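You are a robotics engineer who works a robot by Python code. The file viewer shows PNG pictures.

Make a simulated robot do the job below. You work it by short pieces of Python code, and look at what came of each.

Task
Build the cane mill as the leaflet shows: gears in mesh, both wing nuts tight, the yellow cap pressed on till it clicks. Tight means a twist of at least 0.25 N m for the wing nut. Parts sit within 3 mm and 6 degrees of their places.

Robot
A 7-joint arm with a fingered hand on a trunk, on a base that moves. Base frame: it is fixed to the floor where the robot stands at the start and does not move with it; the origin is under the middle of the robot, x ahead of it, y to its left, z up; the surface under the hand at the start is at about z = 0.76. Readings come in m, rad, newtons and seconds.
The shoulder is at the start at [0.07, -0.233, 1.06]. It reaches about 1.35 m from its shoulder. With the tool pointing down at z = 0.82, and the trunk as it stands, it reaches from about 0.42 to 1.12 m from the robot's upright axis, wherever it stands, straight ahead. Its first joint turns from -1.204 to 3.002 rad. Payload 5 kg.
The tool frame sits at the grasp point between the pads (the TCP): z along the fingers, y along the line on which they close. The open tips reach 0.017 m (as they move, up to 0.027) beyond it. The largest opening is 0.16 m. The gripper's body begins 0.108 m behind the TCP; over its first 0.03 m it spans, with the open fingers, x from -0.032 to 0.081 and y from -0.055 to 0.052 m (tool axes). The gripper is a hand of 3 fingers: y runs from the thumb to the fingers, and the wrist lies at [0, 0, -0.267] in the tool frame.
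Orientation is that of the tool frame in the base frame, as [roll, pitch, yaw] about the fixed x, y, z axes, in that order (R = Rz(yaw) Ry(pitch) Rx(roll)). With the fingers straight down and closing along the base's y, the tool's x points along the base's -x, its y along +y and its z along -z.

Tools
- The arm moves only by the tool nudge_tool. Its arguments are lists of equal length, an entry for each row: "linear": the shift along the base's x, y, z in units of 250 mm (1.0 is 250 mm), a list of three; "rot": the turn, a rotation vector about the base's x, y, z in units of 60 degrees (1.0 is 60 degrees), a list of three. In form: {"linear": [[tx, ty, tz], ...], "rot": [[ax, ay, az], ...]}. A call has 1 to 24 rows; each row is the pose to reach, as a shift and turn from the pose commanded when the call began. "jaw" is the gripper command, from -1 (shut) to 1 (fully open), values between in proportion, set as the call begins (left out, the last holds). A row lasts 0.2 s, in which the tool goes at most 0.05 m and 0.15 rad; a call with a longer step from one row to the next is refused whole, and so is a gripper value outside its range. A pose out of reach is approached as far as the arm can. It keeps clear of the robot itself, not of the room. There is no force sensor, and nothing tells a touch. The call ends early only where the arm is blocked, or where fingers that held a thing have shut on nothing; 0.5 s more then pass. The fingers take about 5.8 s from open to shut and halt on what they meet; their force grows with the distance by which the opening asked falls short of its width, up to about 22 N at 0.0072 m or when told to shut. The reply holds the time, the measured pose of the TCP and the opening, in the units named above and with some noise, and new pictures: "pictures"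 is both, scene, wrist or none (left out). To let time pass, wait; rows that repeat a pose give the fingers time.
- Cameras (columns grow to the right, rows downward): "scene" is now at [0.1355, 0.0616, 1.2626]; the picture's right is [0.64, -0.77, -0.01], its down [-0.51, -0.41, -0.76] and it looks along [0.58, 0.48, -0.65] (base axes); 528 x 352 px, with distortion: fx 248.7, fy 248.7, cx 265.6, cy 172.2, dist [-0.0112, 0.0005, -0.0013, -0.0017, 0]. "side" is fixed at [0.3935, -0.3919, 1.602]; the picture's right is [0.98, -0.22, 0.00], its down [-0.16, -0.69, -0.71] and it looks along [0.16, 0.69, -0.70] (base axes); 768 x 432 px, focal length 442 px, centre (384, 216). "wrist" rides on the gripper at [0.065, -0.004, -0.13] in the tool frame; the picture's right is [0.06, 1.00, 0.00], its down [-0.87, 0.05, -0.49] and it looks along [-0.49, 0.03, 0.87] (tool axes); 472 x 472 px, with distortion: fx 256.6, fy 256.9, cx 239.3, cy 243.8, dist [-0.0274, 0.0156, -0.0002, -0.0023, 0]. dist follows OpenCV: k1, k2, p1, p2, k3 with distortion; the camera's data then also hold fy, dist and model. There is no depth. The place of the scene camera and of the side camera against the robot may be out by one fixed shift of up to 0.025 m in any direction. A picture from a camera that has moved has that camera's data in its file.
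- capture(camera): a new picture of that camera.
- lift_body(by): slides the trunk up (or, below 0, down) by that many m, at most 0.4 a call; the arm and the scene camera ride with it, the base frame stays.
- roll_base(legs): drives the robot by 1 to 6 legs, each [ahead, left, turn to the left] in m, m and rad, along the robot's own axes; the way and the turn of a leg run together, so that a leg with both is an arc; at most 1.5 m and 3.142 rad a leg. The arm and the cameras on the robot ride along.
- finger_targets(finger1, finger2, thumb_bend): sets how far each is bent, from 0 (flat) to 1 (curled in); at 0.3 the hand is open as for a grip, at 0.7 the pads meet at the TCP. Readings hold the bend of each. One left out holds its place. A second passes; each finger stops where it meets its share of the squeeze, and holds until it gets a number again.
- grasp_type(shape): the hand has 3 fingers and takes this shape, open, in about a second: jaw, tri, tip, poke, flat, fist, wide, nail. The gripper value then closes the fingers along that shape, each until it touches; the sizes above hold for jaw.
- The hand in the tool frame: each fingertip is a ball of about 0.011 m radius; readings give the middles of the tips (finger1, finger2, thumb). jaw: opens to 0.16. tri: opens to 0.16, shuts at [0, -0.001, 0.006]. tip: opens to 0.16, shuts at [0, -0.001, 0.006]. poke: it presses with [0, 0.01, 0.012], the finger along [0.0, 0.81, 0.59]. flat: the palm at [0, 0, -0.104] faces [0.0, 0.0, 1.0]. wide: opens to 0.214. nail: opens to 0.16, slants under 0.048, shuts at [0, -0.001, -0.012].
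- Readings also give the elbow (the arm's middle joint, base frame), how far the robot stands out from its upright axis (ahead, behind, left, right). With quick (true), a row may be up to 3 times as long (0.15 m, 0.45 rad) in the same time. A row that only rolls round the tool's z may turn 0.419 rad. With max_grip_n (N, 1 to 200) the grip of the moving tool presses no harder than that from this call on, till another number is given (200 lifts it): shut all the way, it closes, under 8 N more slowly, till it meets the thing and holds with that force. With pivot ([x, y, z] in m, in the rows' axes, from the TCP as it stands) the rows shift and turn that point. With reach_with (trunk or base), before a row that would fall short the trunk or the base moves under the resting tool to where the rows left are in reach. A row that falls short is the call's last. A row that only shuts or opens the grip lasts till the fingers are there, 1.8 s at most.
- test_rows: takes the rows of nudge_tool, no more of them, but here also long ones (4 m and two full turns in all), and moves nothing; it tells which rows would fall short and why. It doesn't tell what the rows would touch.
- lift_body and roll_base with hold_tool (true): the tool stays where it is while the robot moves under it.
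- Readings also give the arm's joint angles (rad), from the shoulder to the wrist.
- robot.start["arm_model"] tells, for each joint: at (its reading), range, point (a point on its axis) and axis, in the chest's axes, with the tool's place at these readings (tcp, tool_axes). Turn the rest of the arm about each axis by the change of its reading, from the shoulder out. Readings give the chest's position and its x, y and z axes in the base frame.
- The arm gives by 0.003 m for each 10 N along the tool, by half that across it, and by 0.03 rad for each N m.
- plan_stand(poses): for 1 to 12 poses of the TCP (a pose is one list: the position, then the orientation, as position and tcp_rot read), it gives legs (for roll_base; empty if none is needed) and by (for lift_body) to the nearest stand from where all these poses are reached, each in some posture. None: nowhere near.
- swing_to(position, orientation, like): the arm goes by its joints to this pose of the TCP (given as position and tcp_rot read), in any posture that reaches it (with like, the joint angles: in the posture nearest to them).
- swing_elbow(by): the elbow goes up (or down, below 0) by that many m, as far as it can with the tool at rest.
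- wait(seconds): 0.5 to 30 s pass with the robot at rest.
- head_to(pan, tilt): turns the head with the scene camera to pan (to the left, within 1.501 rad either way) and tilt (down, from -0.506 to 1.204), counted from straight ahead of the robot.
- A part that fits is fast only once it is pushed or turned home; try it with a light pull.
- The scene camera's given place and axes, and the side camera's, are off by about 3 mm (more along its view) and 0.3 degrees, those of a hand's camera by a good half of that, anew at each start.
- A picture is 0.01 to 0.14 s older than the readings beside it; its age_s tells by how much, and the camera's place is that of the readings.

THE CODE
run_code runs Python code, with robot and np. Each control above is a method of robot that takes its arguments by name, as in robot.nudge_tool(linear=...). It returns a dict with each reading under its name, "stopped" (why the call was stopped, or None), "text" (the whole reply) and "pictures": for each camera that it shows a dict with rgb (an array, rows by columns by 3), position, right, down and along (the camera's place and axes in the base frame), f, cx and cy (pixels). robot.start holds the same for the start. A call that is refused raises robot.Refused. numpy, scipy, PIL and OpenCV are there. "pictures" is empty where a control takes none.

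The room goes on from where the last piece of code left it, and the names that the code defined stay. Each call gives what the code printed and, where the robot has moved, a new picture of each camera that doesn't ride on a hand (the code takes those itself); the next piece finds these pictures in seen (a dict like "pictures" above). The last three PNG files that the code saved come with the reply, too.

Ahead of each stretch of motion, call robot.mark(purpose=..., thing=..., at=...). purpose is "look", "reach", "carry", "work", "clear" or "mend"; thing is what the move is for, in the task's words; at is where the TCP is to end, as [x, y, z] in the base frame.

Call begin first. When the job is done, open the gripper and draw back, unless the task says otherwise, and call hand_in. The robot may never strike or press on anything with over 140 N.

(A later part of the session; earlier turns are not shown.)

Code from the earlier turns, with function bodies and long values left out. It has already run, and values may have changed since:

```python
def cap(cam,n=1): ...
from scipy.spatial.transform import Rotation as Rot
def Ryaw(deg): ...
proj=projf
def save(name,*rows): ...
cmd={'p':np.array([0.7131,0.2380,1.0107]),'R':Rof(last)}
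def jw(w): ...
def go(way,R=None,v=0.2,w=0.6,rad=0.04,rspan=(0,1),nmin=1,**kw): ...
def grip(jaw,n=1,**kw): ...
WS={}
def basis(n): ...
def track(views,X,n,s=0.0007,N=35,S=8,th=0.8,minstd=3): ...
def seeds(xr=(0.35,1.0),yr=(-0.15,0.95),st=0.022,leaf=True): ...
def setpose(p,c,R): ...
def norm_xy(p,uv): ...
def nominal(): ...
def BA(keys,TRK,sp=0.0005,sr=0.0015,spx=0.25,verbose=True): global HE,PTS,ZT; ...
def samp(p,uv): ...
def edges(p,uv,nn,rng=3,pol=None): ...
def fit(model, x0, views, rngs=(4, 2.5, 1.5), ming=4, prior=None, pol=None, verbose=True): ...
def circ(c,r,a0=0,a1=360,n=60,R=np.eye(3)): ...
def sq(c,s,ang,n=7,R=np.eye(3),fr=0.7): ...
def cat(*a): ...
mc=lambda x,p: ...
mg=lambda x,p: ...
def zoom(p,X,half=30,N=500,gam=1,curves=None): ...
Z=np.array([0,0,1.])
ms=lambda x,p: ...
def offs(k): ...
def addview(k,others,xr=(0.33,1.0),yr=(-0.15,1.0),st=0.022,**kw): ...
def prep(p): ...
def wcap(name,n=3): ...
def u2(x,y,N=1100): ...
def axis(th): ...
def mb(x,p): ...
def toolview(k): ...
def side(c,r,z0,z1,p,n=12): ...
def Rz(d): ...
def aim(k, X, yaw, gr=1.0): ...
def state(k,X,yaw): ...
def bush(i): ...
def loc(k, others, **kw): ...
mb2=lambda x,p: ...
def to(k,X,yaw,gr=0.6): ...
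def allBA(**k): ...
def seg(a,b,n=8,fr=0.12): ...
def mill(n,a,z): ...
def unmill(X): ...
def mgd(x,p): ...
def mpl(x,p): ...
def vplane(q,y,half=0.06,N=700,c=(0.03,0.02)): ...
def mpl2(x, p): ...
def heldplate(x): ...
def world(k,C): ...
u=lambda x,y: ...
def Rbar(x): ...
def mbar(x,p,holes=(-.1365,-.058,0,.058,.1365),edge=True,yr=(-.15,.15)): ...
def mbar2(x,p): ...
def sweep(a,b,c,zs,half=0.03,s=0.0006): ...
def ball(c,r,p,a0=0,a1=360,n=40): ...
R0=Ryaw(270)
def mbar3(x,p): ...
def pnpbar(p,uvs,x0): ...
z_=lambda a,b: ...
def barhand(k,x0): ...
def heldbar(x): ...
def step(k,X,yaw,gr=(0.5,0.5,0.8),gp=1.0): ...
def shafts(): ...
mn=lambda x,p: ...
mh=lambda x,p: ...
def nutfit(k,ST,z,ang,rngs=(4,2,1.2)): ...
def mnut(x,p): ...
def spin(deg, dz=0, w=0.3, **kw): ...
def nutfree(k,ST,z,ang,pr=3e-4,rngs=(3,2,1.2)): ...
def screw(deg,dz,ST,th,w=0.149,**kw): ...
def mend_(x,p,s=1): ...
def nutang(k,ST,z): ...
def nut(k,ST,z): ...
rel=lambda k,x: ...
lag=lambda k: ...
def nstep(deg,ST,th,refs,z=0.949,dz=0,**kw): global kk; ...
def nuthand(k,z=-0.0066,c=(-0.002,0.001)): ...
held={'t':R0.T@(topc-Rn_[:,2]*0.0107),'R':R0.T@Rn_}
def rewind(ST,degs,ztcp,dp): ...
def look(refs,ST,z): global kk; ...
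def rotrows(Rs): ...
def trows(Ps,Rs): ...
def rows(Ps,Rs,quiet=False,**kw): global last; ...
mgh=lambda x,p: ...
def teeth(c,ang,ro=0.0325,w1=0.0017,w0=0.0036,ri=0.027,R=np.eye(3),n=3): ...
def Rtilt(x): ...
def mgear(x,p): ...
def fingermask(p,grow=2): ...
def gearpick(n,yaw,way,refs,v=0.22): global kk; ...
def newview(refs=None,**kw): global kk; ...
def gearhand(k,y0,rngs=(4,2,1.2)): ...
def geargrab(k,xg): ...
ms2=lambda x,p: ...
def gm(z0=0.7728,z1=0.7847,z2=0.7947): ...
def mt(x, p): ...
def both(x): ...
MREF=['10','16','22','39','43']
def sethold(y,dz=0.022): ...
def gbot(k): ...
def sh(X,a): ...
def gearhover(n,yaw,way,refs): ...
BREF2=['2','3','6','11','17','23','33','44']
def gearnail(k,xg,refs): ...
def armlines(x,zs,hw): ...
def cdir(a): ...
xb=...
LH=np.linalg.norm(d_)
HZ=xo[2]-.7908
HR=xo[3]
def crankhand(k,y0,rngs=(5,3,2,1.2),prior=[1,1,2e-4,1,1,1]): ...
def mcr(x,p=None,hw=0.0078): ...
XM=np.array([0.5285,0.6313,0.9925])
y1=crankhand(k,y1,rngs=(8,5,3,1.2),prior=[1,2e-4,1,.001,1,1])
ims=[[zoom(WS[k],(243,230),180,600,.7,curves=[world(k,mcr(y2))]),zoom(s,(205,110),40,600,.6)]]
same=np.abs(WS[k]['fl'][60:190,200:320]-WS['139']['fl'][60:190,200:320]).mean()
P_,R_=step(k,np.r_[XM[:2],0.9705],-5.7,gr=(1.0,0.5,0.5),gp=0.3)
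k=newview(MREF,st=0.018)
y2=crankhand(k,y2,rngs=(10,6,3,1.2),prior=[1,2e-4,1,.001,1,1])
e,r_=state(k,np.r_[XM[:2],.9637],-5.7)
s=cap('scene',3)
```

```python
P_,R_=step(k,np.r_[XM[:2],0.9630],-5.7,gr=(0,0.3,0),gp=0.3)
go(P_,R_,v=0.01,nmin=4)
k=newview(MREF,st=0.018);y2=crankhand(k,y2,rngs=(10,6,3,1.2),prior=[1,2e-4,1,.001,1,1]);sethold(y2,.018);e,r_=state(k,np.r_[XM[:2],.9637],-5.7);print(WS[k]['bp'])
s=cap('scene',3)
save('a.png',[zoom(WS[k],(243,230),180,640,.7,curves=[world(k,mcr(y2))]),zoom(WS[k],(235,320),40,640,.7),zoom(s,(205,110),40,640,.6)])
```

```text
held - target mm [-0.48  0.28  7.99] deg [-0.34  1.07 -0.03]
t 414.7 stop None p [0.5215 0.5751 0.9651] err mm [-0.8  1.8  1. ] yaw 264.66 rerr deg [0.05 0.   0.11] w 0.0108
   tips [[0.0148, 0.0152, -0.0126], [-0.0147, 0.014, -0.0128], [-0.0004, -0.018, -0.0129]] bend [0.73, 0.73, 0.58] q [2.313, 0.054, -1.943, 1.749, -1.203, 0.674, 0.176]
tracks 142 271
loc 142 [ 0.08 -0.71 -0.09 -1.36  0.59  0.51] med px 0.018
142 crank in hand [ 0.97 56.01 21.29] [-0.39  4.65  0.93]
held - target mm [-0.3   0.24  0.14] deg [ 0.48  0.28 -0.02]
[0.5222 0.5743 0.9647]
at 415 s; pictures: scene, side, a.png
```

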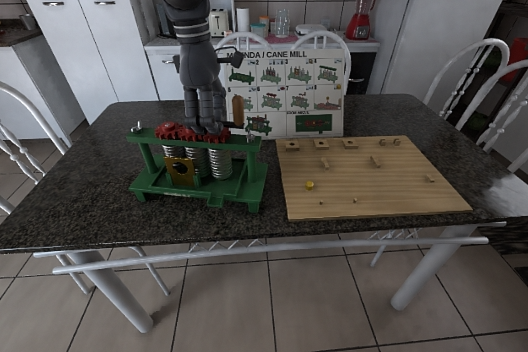

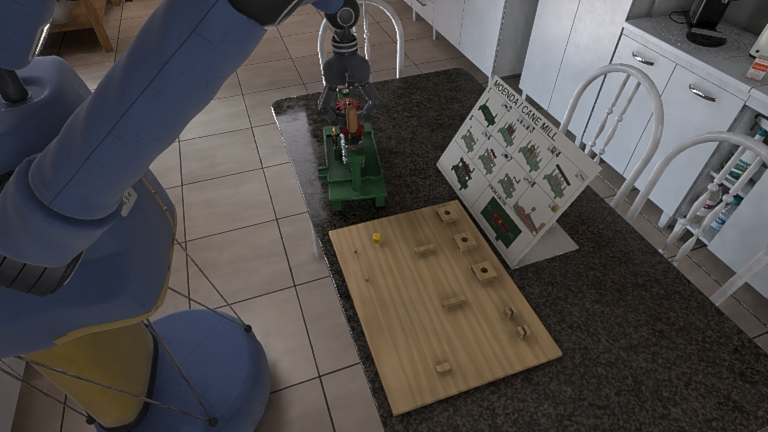

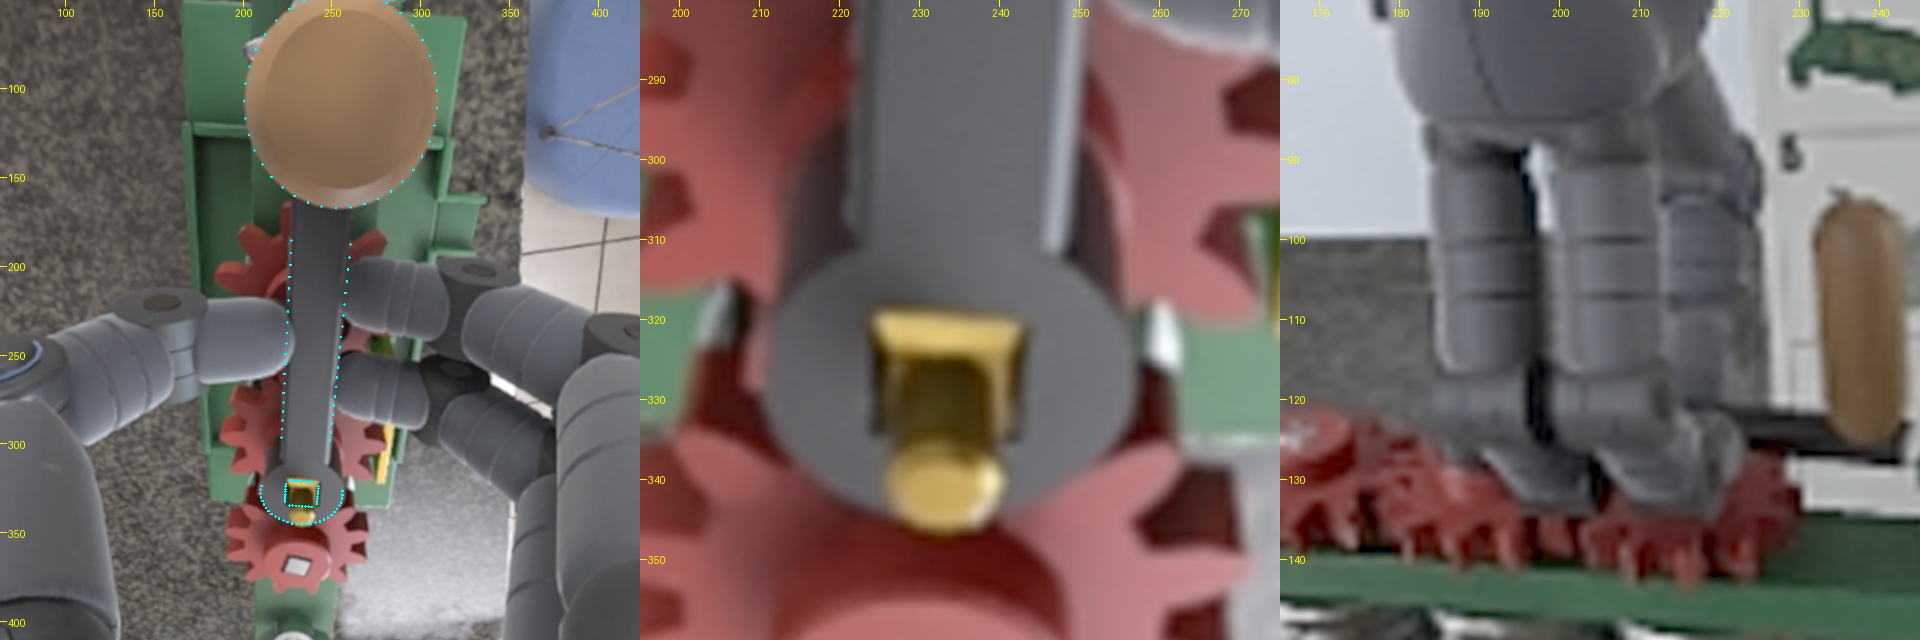

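```python
robot.mark(purpose='clear',thing='crank',at=[0.523,0.578,1.066])
grip(jw(0.030),n=1,quiet=True)
go([cmd['p']+Z*0.05,[0.523,0.578,1.066]],265,v=0.15,rad=.02,rspan=(.3,1))
k=newview(MREF,st=0.018)
xK=fit(mcr,np.r_[XM[:2],.9817,np.radians([-5.7,1.5,0.5])],[k],rngs=(8,5,3,1.2),prior=[1,2e-4,1,1,1,1]);print(xK[:3],np.degrees(xK[3:]))
s=cap('scene',6);sd=cap('side',6)
save('a.png',[zoom(WS[k],(243,190),110,800,.7,curves=[mcr(xK)]),zoom(s,(195,145),75,800,.7)])
c0=np.array([.535,.338,.785]);vs=[]
for j,p in WS.items():
    uv=proj(p,c0)[0];d=np.linalg.norm(p['position']-c0)
    if 20<uv[0]<452 and 20<uv[1]<400 and d<.3 and (c0-p['position'])@p['along']>0: vs.append(j);print(j,uv.round(),np.round(p['position']-c0,3))
```

```text
t 417.5 stop None p [0.5229 0.5804 1.0665] err mm [-0.1  2.4  0.5] yaw 265.12 rerr deg [-0.13 -0.2   0.12] w 0.0292
   tips [[0.0152, 0.025, -0.011], [-0.0148, 0.025, -0.0116], [0.0001, -0.0269, -0.0132]] bend [0.68, 0.68, 0.53] q [2.409, 0.089, -1.902, 1.674, -1.239, 0.798, 0.091]
tracks 143 354
loc 143 [-0.06 -0.37  0.66 -0.84 -0.03  0.13] med px 0.019
fit [0.52901, 0.63129, 0.98554, -0.06693, 0.04876, -0.05162] n [109] med 0.15
[0.529  0.6313 0.9855] [-3.8349  2.7937 -2.9574]
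33 [166. 292.] [-0.047 -0.192  0.215]
34 [169. 307.] [-0.099 -0.196  0.16 ]
35 [164. 324.] [-0.092 -0.198  0.141]
36 [164. 324.] [-0.091 -0.197  0.14 ]
37 [161. 325.] [-0.093 -0.197  0.139]
38 [160. 309.] [-0.047 -0.192  0.19 ]
101 [379. 255.] [ 0.132 -0.081  0.172]
102 [394. 270.] [ 0.131 -0.08   0.15 ]
103 [378. 251.] [ 0.132 -0.079  0.177]
104 [378. 250.] [ 0.132 -0.079  0.177]
105 [384. 261.] [ 0.13  -0.081  0.162]
106 [399. 281.] [ 0.13  -0.079  0.136]
107 [399. 280.] [ 0.131 -0.079  0.136]
108 [380. 261.] [ 0.131 -0.08   0.161]
109 [377. 253.] [ 0.13  -0.08   0.174]
110 [410. 291.] [ 0.133 -0.08   0.128]
111 [410. 291.] [ 0.133 -0.08   0.128]
112 [410. 292.] [ 0.133 -0.08   0.128]
113 [401. 279.] [ 0.133 -0.079  0.14 ]
114 [402. 280.] [ 0.134 -0.079  0.14 ]
119 [259. 370.] [ 0.072 -0.215  0.154]
120 [262. 396.] [ 0.073 -0.214  0.128]
121 [262. 380.] [ 0.074 -0.214  0.143]
at 417 s; pictures: scene, side, a.png
```

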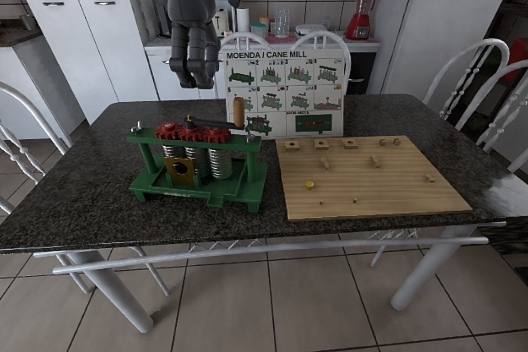

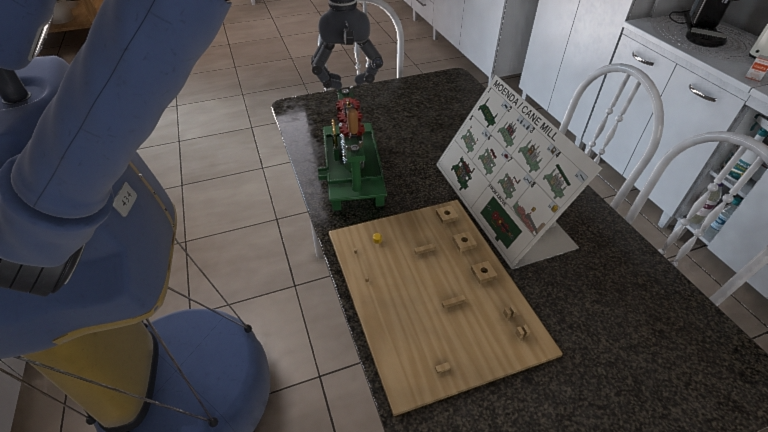

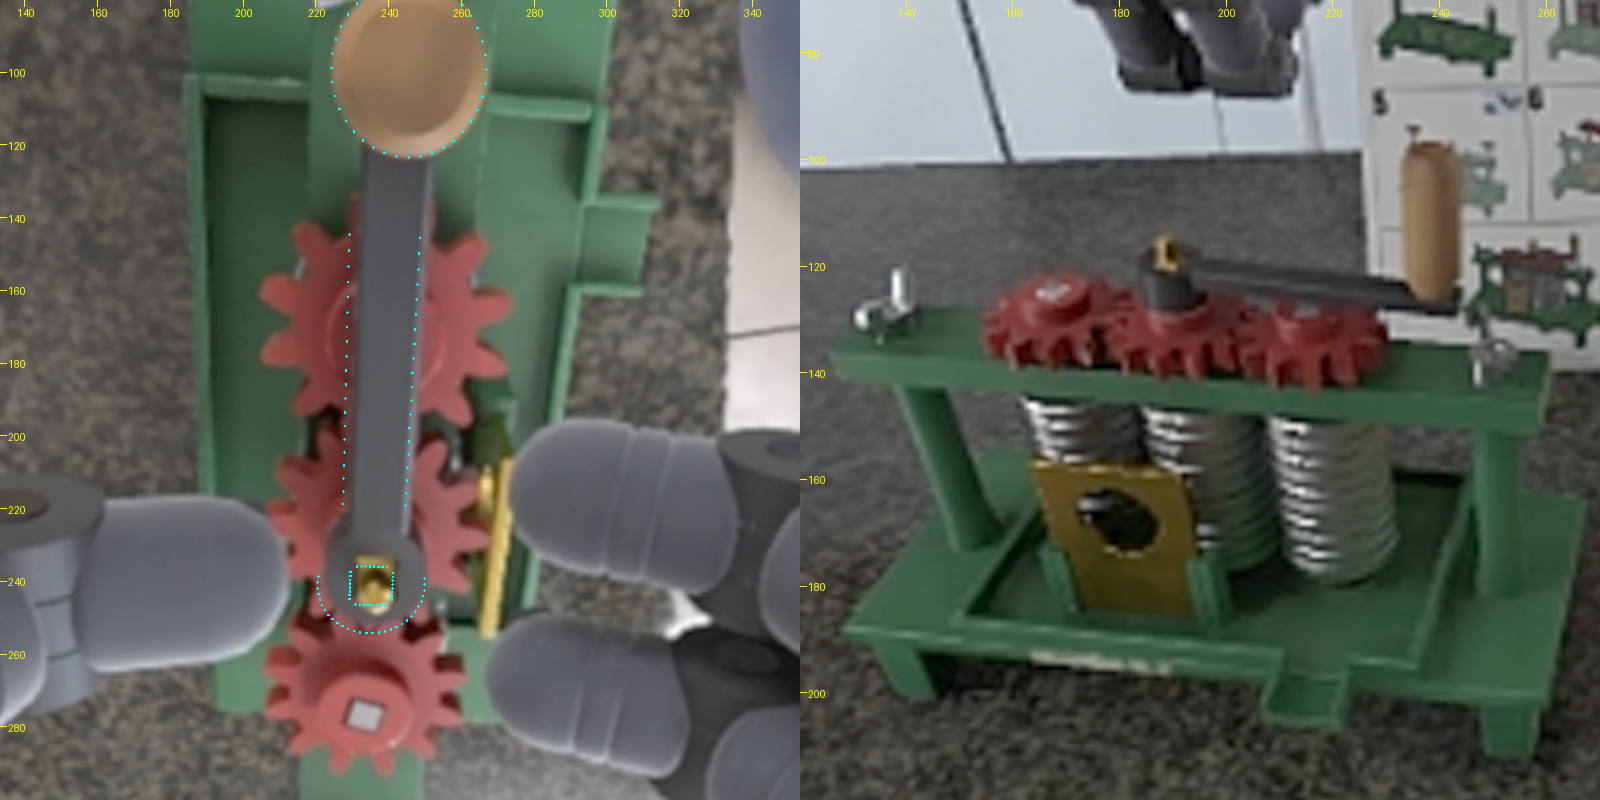

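```python
kK=k
xb2=fit(lambda x,p:circ(x[:3],xb[3],-15,185,n=40),np.r_[XM[:2],.9817],[k],rngs=(1.5,1.2),prior=[1,1e-5,1])
xo2=fit(mc,np.r_[XM[:2]+cdir(np.radians(-5.7))[:2]*LH,.9817+HZ-.002,HR],[k],rngs=(8,4,2,1.2),prior=[1,1,1,1e-6])
xK=fit(mcr,np.r_[xb2[:3],np.radians([-5.7,1.5,0.0])],[k],rngs=(1.5,1.2),prior=[1,2e-4,2e-4,1,1,1]);print(xK[:3],np.degrees(xK[3:]))
xp=fit(mc,np.r_[XM[:2],.9915,.004],['115','116','117','118','43','133','126','142'],rngs=(1.5,1.2),prior=[1,1,1,1])
save('a.png',[zoom(WS[k],(243,180),100,600,.7,curves=[mcr(xK)])]+[zoom(WS[j],xp[:3],22,600,.7,curves=[mc(xp,0)]) for j in['126','142']])
c0=np.array([.535,.338,.789])
def capw(c,r=.01): return [circ(c,r,n=30),circ(np.r_[c[:2],.7728],r,n=30)]
save('b.png',[zoom(WS[j],c0-Z*.008,20,380,.8,curves=capw(c0)) for j in['33','34','38','119','121']],[zoom(WS[j],c0-Z*.008,30,380,.8,curves=capw(c0)) for j in['2','3','6']]+[zoom(s,(309,185),10,380,.8),zoom(sd,(377,238),10,380,.8)])
```

```text
fit [0.52818, 0.6313, 0.98128] n [33] med 0.12
fit [0.51883, 0.51514, 1.03567, 0.01181] n [60] med 0.09
fit [0.52807, 0.63129, 0.98127, -0.09524, 0.02112, -0.00936] n [87] med 0.24
[0.5281 0.6313 0.9813] [-5.4568  1.2103 -0.5362]
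fit [0.52805, 0.63107, 0.99211, 0.00403] n [56, 50, 51, 52, 56, 45, 42, 55] med 0.17
at 417 s; pictures: a.png, b.png
```

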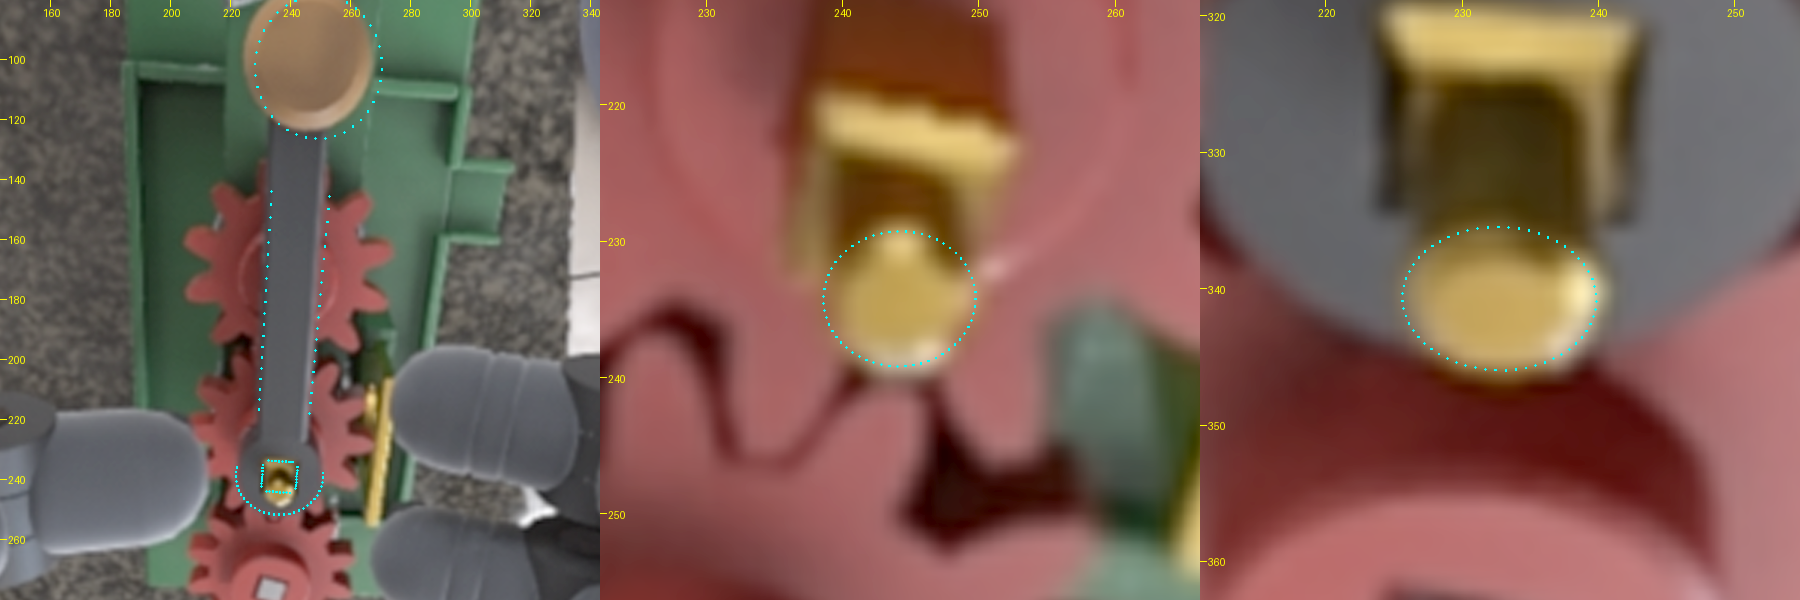

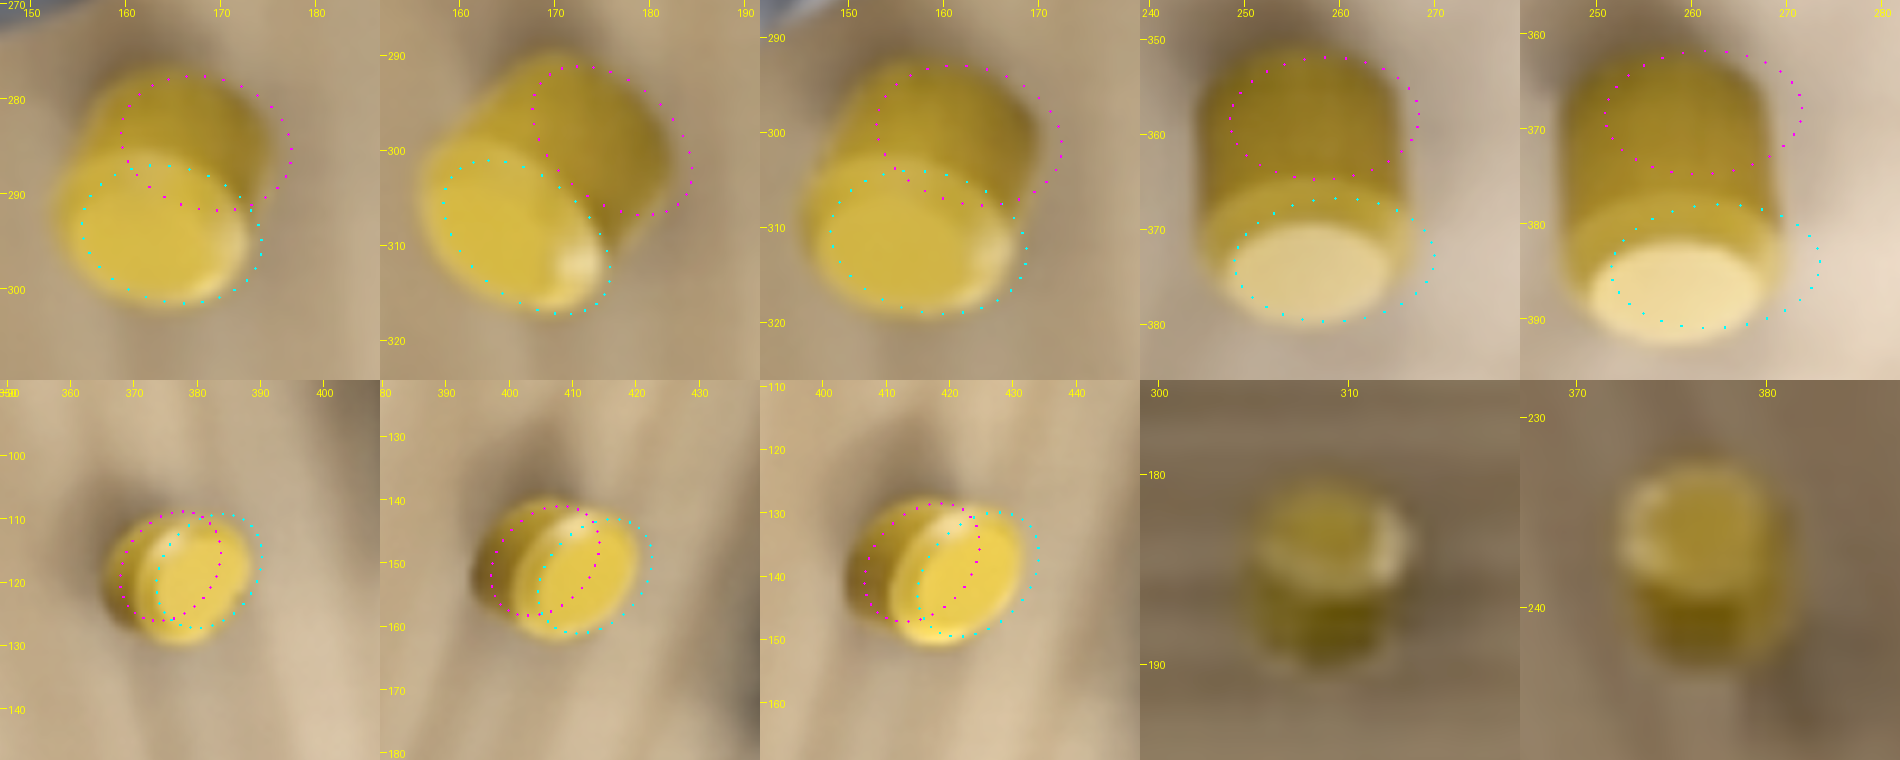

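```python
def mcap(x,p,bottom=True):
    # x=[cx,cy,top z,r top,shoulder z,r]
    v=p['position']-np.r_[x[:2],x[2]];a=np.degrees(np.arctan2(v[1],v[0]))
    o=[circ(x[:3],x[3],n=30),circ(np.r_[x[:2],x[4]],x[5],a-115,a+115,n=30)]
    if bottom:o.append(circ(np.r_[x[:2],.7728],x[5],a-85,a+85,n=24))
    return cat(*o)
xq=fit(mcap,[.5372,.338,.7905,.008,.7875,.011],['33','34','38','119','2','3','6'],rngs=(2,1.5,1.2),ming=3,prior=[1]*6)
save('b.png',[zoom(WS[j],xq[:3]-Z*.008,20,380,.8,curves=[mcap(xq,WS[j])]) for j in['33','34','119','3','6']])
robot.mark(purpose='reach',thing='yellow cap',at=[xq[0]+.003,xq[1],0.7715])
P_=np.r_[xq[:2],0.803]-Ryaw(266)@[0,0.003,0]-[0,0.0008,0]
go([[0.535,0.40,1.066],P_+[0,0,0.16],P_],Rot.from_rotvec([-.001,0,0]).as_matrix()@Ryaw(266),v=0.18,rad=0.05,rspan=(.1,.9),jaw=jw(0.026))
k=newview(BREF2,st=0.018)
xq2=fit(mcap,xq,[k],rngs=(3,1.5,1.2),ming=3,prior=[1,1,1e-6,1e-4,1e-6,1e-4]);print(WS[k]['bp'],np.degrees(Rot.from_matrix(WS[k]['bR']@Ryaw(266).T).as_rotvec()))
save('a.png',[zoom(WS[k],(243,220),80,800,.8,curves=[mcap(xq2,WS[k])])])
```

```text
fit [0.53795, 0.33867, 0.79072, 0.00798, 0.78755, 0.01098] n [82, 81, 83, 82, 74, 74, 77] med 0.11
t 420.9 stop None p [0.5412 0.3388 0.8018] err mm [ 0.3  1.1 -1.2] yaw 266.21 rerr deg [0.17 0.03 0.21] w 0.0255
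   tips [[0.0153, 0.0237, -0.0124], [-0.0151, 0.0231, -0.0109], [0.0003, -0.0258, -0.013]] bend [0.69, 0.69, 0.54] q [2.169, 0.456, -2.145, 2.04, -1.08, 0.346, 0.01]
tracks 144 50
loc 144 [ 0.18 -0.1   0.23 -0.68  0.89 -0.14] med px 0.064
fit [0.53794, 0.33866, 0.79072, 0.00797, 0.78755, 0.01098] n [78] med 0.09
[0.5412 0.3388 0.8026] [0.051  0.1229 0.2173]
at 421 s; pictures: scene, side, b.png, a.png
```

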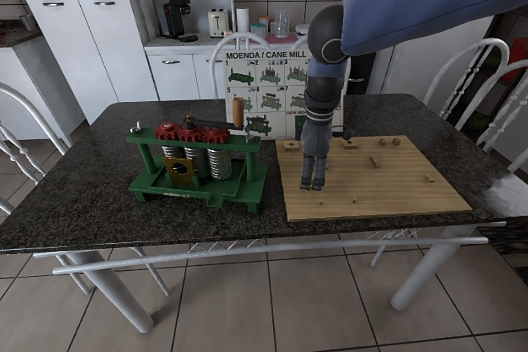

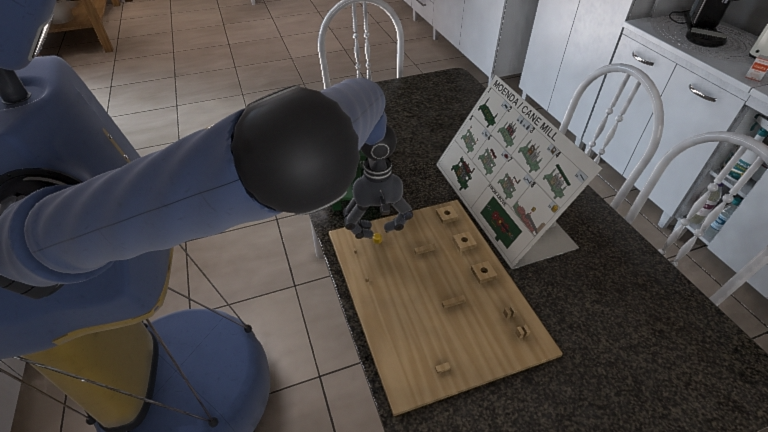

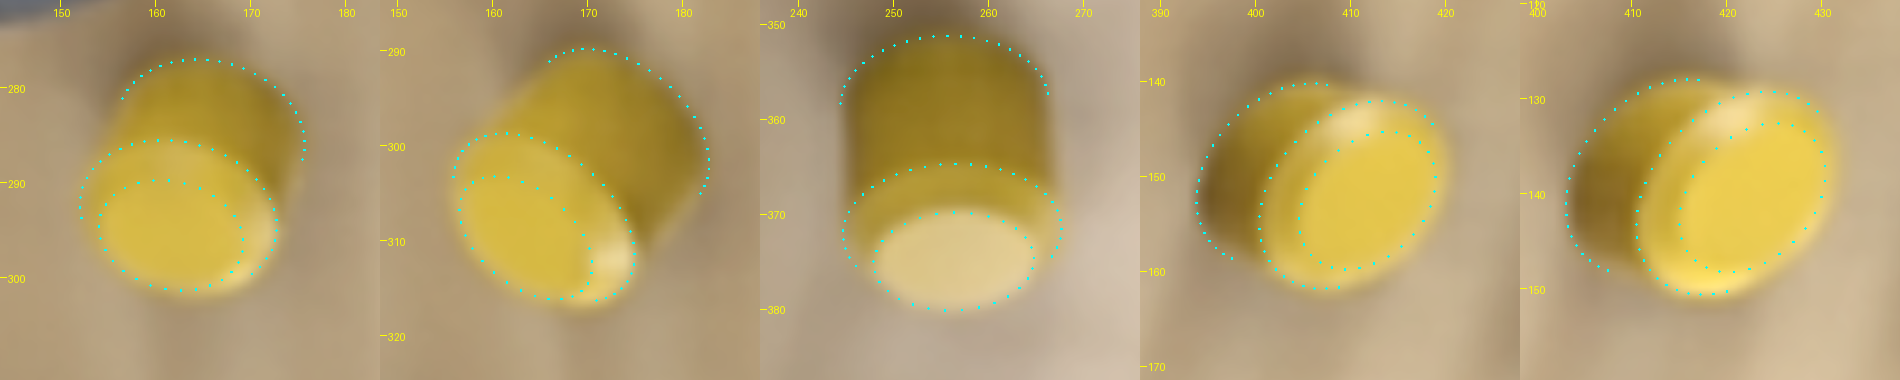

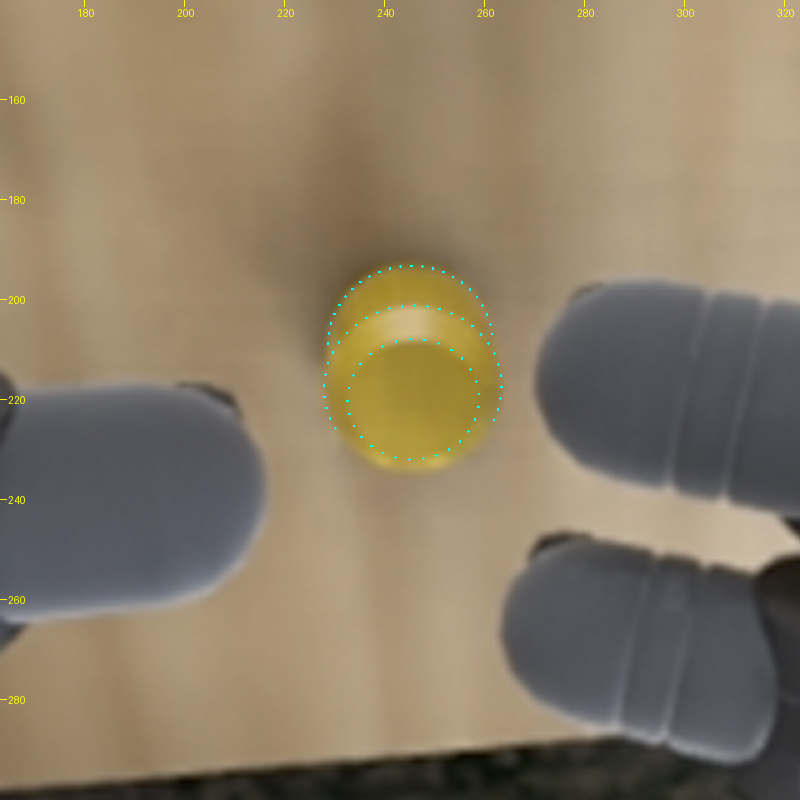

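```python
go(cmd['p']+[0,0,0.7712-WS[k]['bp'][2]],v=0.05)
grip(-1,n=3,max_grip_n=7)
k=newview(BREF2,st=0.018);p=WS[k];print(p['bp'],[np.round(p['bp']+p['bR']@t,4) for t in p['tips']])
def mcp(x,p=None):
    # x=[top centre,0,rx,ry]; camera on the -y side
    R=Rtilt(x);c=np.array(x[:3]);n=R[:,2]
    return cat(circ(c,.008,n=36,R=R),circ(c-n*.0031,.011,-90-115,-90+115,n=36,R=R),circ(c-n*.018,.011,-90-80,-90+80,n=36,R=R))
def caphand(k,y0,rngs=(4,2,1.2),prior=[1,1,3e-4,1e-6,.1,.1]):
    y=fit(mcp,y0,[toolview(k)],rngs=rngs,ming=3,verbose=False,prior=prior);print(k,'cap in hand',np.round(y[:3]*1e3,2),np.round(np.degrees(y[4:]),2));return y
yq=caphand(k,np.r_[R0@p['bR'].T@(xq2[:3]-p['bp']),0,0,0])
print([np.linalg.norm((R0@t-yq[:3])[:2]) for t in p['tips']])
save('a.png',[zoom(toolview(k),(243,238),55,800,.8,curves=[mcp(yq)])])
```

```text
t 422.1 stop None p [0.5407 0.3381 0.7704] err mm [-0.2  0.4 -1.2] yaw 266.21 rerr deg [0.18 0.14 0.21] w 0.0255
   tips [[0.0153, 0.0237, -0.0124], [-0.0151, 0.0231, -0.0109], [0.0003, -0.0258, -0.013]] bend [0.69, 0.69, 0.54] q [2.131, 0.447, -2.168, 2.042, -1.054, 0.3, 0.016]
t 423.8 stop None p [0.5408 0.3381 0.7704] err mm [-0.1  0.4 -1.2] yaw 266.21 rerr deg [0.17 0.03 0.21] w 0.0109
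   tips [[0.0151, 0.0151, -0.012], [-0.016, 0.015, -0.0118], [-0.0004, -0.0174, -0.0146]] bend [0.72, 0.73, 0.58] q [2.131, 0.447, -2.168, 2.042, -1.054, 0.298, 0.016]
tracks 145 36
loc 145 [-0.34  0.08  0.24  0.17  0.61  0.48] med px 0.065
[0.5413 0.3386 0.7711] [array([0.5253, 0.3245, 0.7832]), array([0.5274, 0.3555, 0.783 ]), array([0.5587, 0.3378, 0.7857])]
145 cap in hand [-2.86  0.02 19.57] [-0.42 -1.89]
[np.float64(0.019447882823021383), np.float64(0.020070567170441138), np.float64(0.020266371290715922)]
at 424 s; pictures: scene, side, a.png
```

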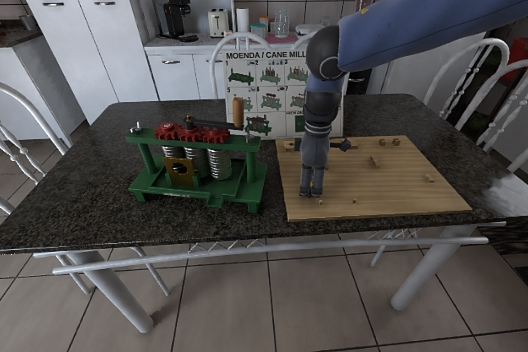

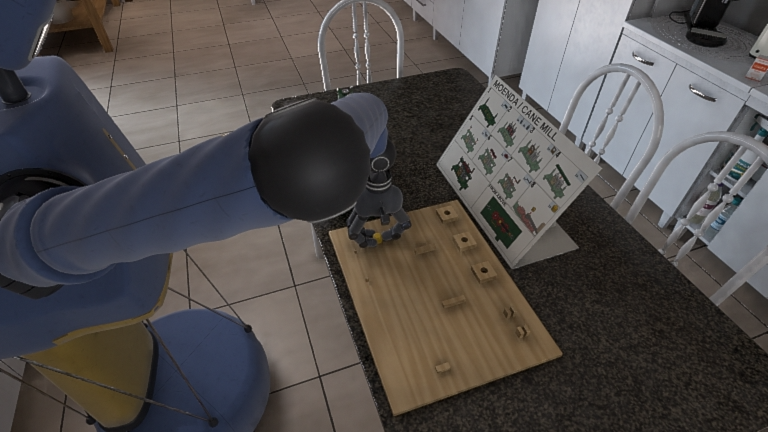

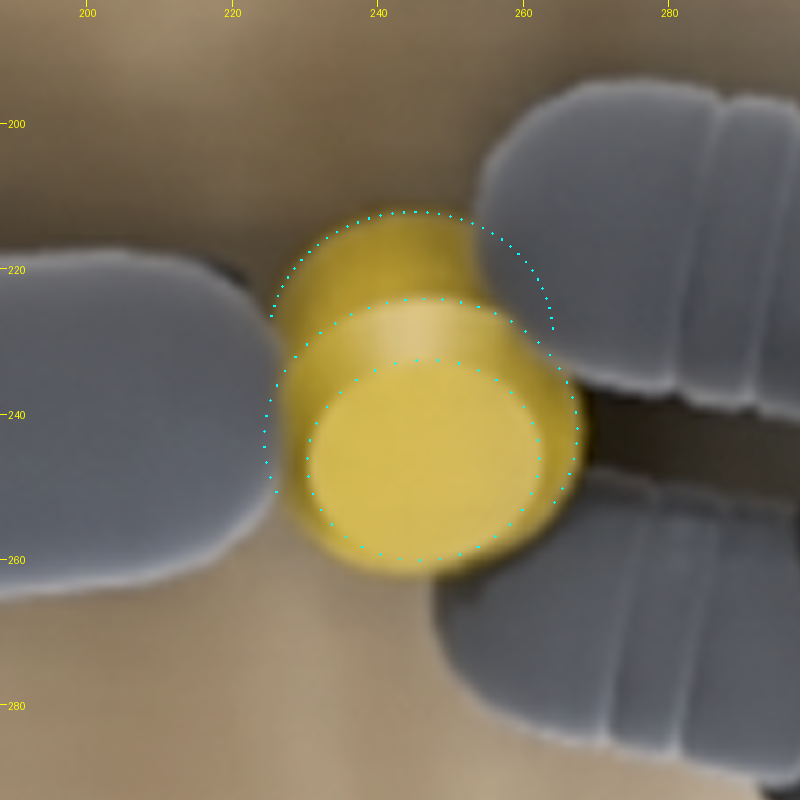

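```python
robot.mark(purpose='carry',thing='yellow cap',at=[0.531,0.631,0.983])
go(cmd['p']+Z*0.02,v=0.035)
k=newview();yq1=caphand(k,yq)
save('a.png',[zoom(toolview(j),(243,238),45,700,.8,curves=[mcp(yy)]) for j,yy in[('145',yq),(k,yq1)]])
```

```text
t 424.9 stop None p [0.5402 0.3389 0.7924] err mm [-0.7  1.2  0.8] yaw 266.21 rerr deg [0.17 0.03 0.21] w 0.0103
   tips [[0.0151, 0.0151, -0.012], [-0.0158, 0.0131, -0.0106], [0.0001, -0.019, -0.0137]] bend [0.73, 0.73, 0.58] q [2.155, 0.454, -2.152, 2.044, -1.072, 0.328, 0.014]
146 cap in hand [-2.74 -0.01 19.57] [-1.06 -2.03]
at 425 s; pictures: scene, side, a.png
```

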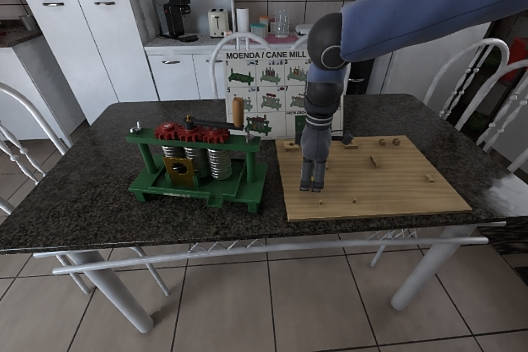

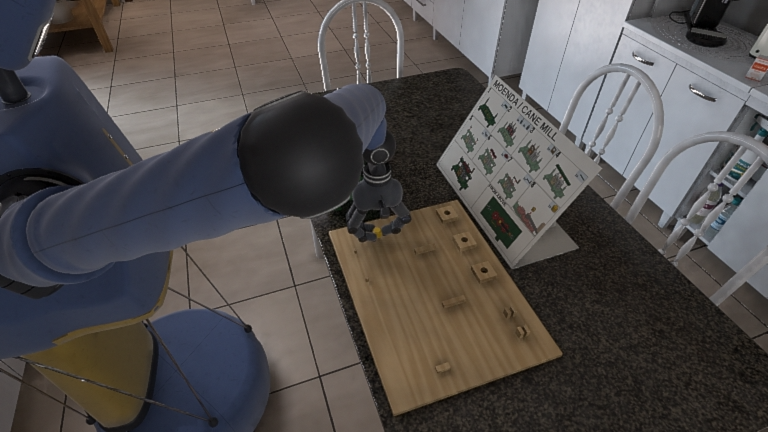

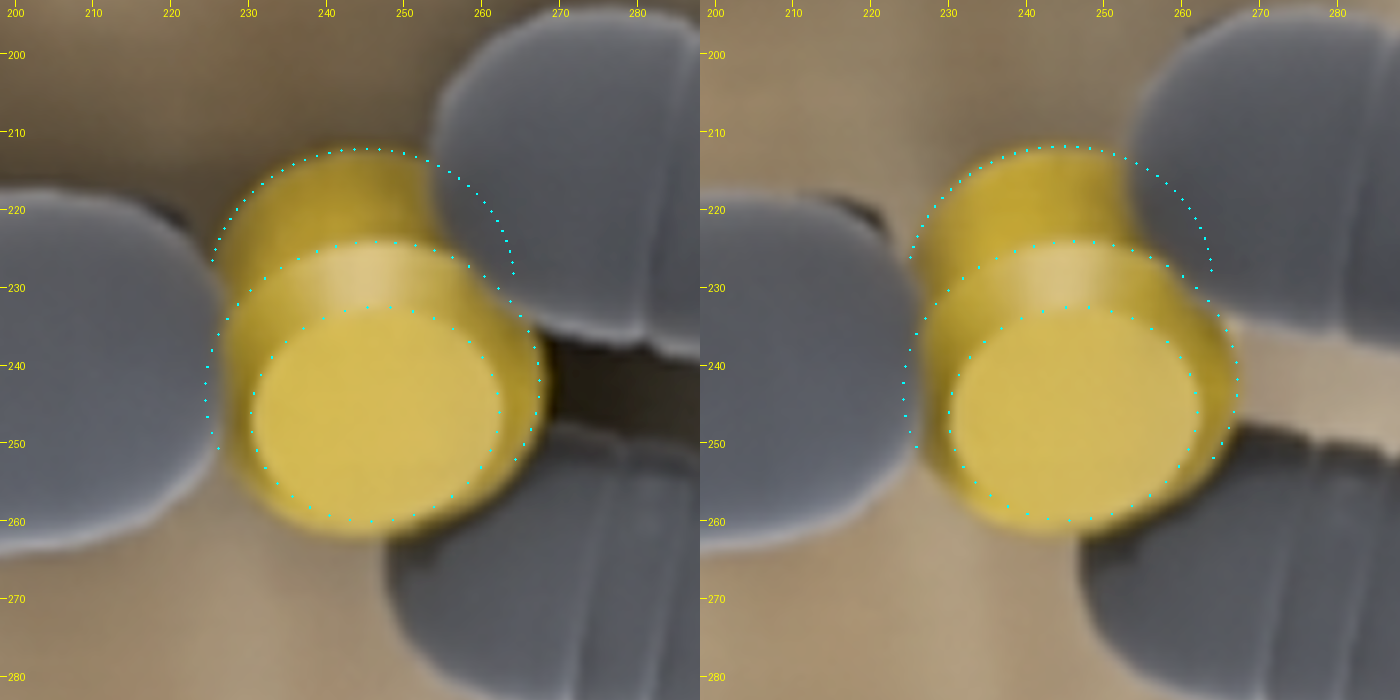

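```python
yQ=np.r_[yq1[:3],0,np.radians([-0.7,-1.6])];sethold(yQ,0.018)
XP=np.array([0.5283,0.6312,0.9932])
Rt=Rz(-4.5)@held['R'].T;P_=XP+Z*0.005-Rt@held['t']-[0.0,0.001,0.0005];print(P_)
go([cmd['p']+[0,0.01,0.15],[0.535,0.40,1.075],np.r_[P_[:2],1.07],P_],Rt,v=0.18,rad=0.05)
k=newview(MREF,st=0.018);y1=caphand(k,yQ);sethold(y1,.018);state(k,XP,-4.5)
s=cap('scene',3)
save('a.png',[zoom(WS[k],(243,200),130,640,.7,curves=[circ(np.r_[XP[:2],.9815],.0139)]),zoom(toolview(k),(243,230),45,640,.8,curves=[mcp(y1)]),zoom(s,(195,110),40,640,.6)])
```

```text
[0.5305 0.6303 0.9961]
t 429.3 stop None p [0.5305 0.6315 0.9968] err mm [-0.   1.2  0.7] yaw 265.69 rerr deg [ 0.04 -0.08  0.19] w 0.0101
   tips [[0.0151, 0.0151, -0.012], [-0.0152, 0.0141, -0.0123], [-0.0004, -0.0188, -0.0127]] bend [0.73, 0.73, 0.57] q [2.34, 0.007, -1.946, 1.646, -1.117, 0.761, 0.173]
tracks 147 309
loc 147 [-0.36 -0.19 -0.06 -1.76  1.11 -0.13] med px 0.018
147 cap in hand [-2.43 -0.05 19.57] [-0.62 -2.17]
held - target mm [ 0.43 -0.14  5.11] deg [-0.03 -0.53  0.2 ]
at 429 s; pictures: scene, side, a.png
```

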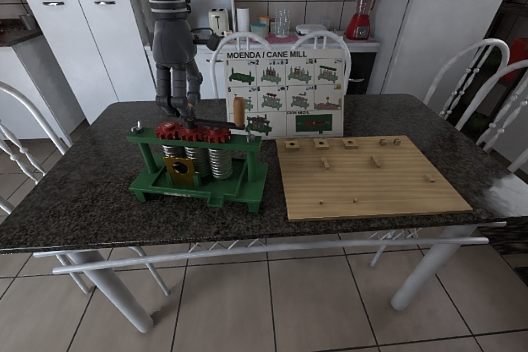

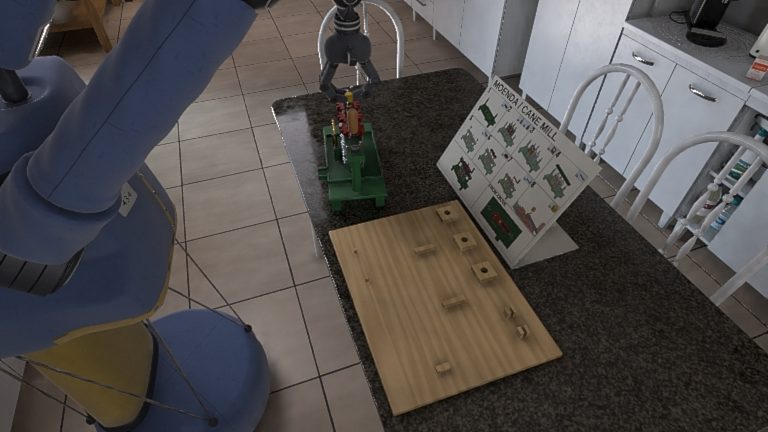

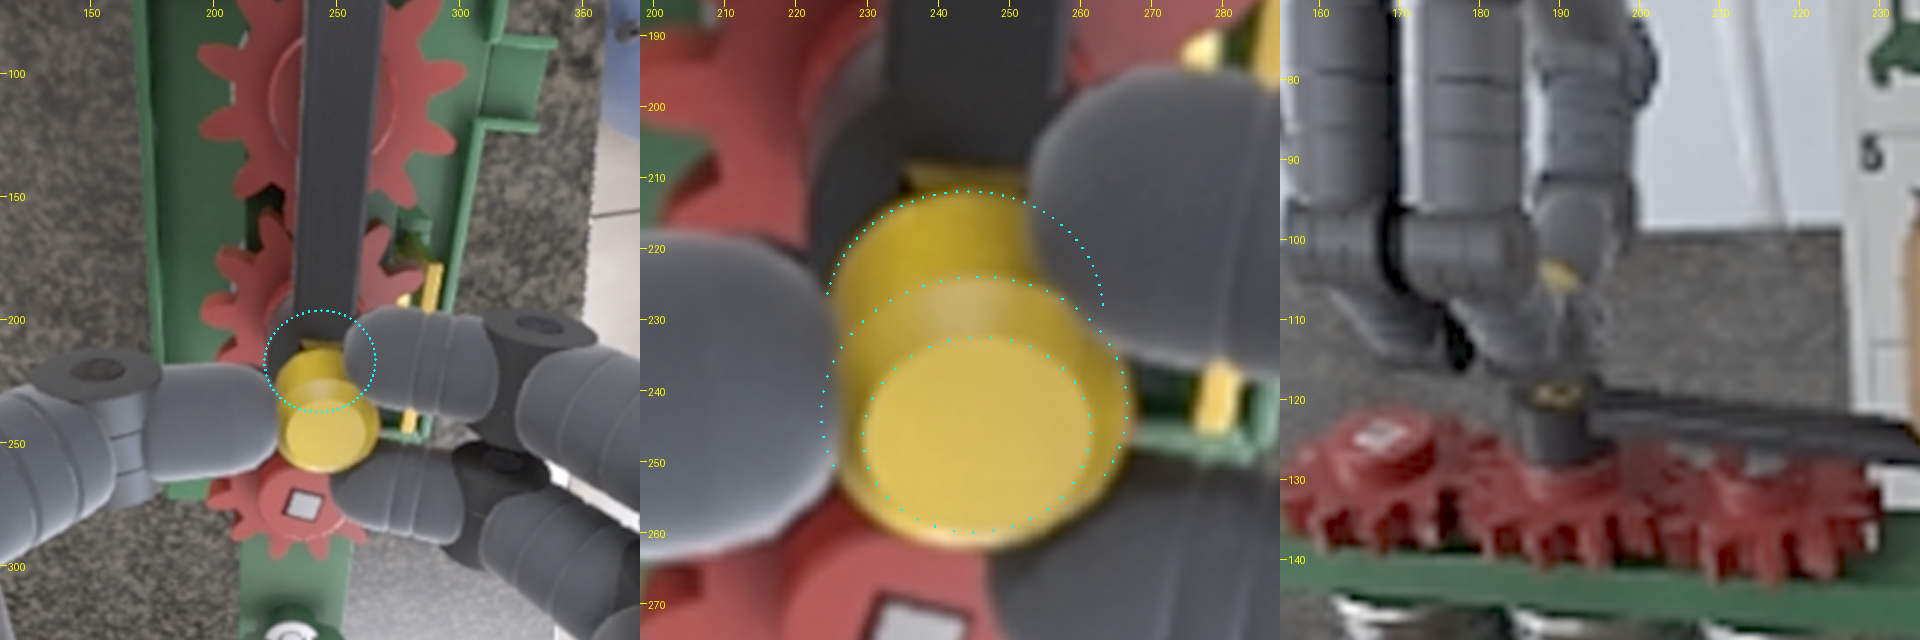

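```python
def capcheck(y0,name='a.png'):
    k=newview(MREF,st=0.018);y=caphand(k,y0,rngs=(5,3,2,1.2),prior=[1,1e-4,1,1e-6,.1,.1]);sethold(y,.018);p=WS[k]
    e,r_=state(k,XP,-4.5);print('TCP',p['bp'],'cap bottom z',round(XP[2]+e[2],4))
    s=cap('scene',3);sd=cap('side',3)
    save(name,[zoom(toolview(k),(243,228),45,640,.8,curves=[mcp(y)]),zoom(s,(192,118),25,640,.6),zoom(sd,(349,102),22,640,.6)]);return k,y
go(cmd['p']+[-0.0001,0,-0.010],v=0.014)
k,y2=capcheck(y1)
```

```text
t 430.6 stop None p [0.5303 0.631  0.9857] err mm [-0.1  0.7 -0.4] yaw 265.69 rerr deg [ 0.04 -0.08  0.19] w 0.0101
   tips [[0.0151, 0.0151, -0.012], [-0.0152, 0.0141, -0.0123], [-0.0004, -0.0188, -0.0127]] bend [0.73, 0.73, 0.57] q [2.327, 0.007, -1.946, 1.653, -1.112, 0.745, 0.182]
tracks 148 298
loc 148 [-0.12  0.43  0.72 -0.07  0.58 -0.62] med px 0.019
148 cap in hand [-2.4  -0.05 19.56] [-1.21 -1.72]
held - target mm [ 0.34  0.3  -5.25] deg [-0.56 -0.07  0.18]
TCP [0.5305 0.6318 0.9863] cap bottom z 0.9879
at 431 s; pictures: scene, side, a.png
```

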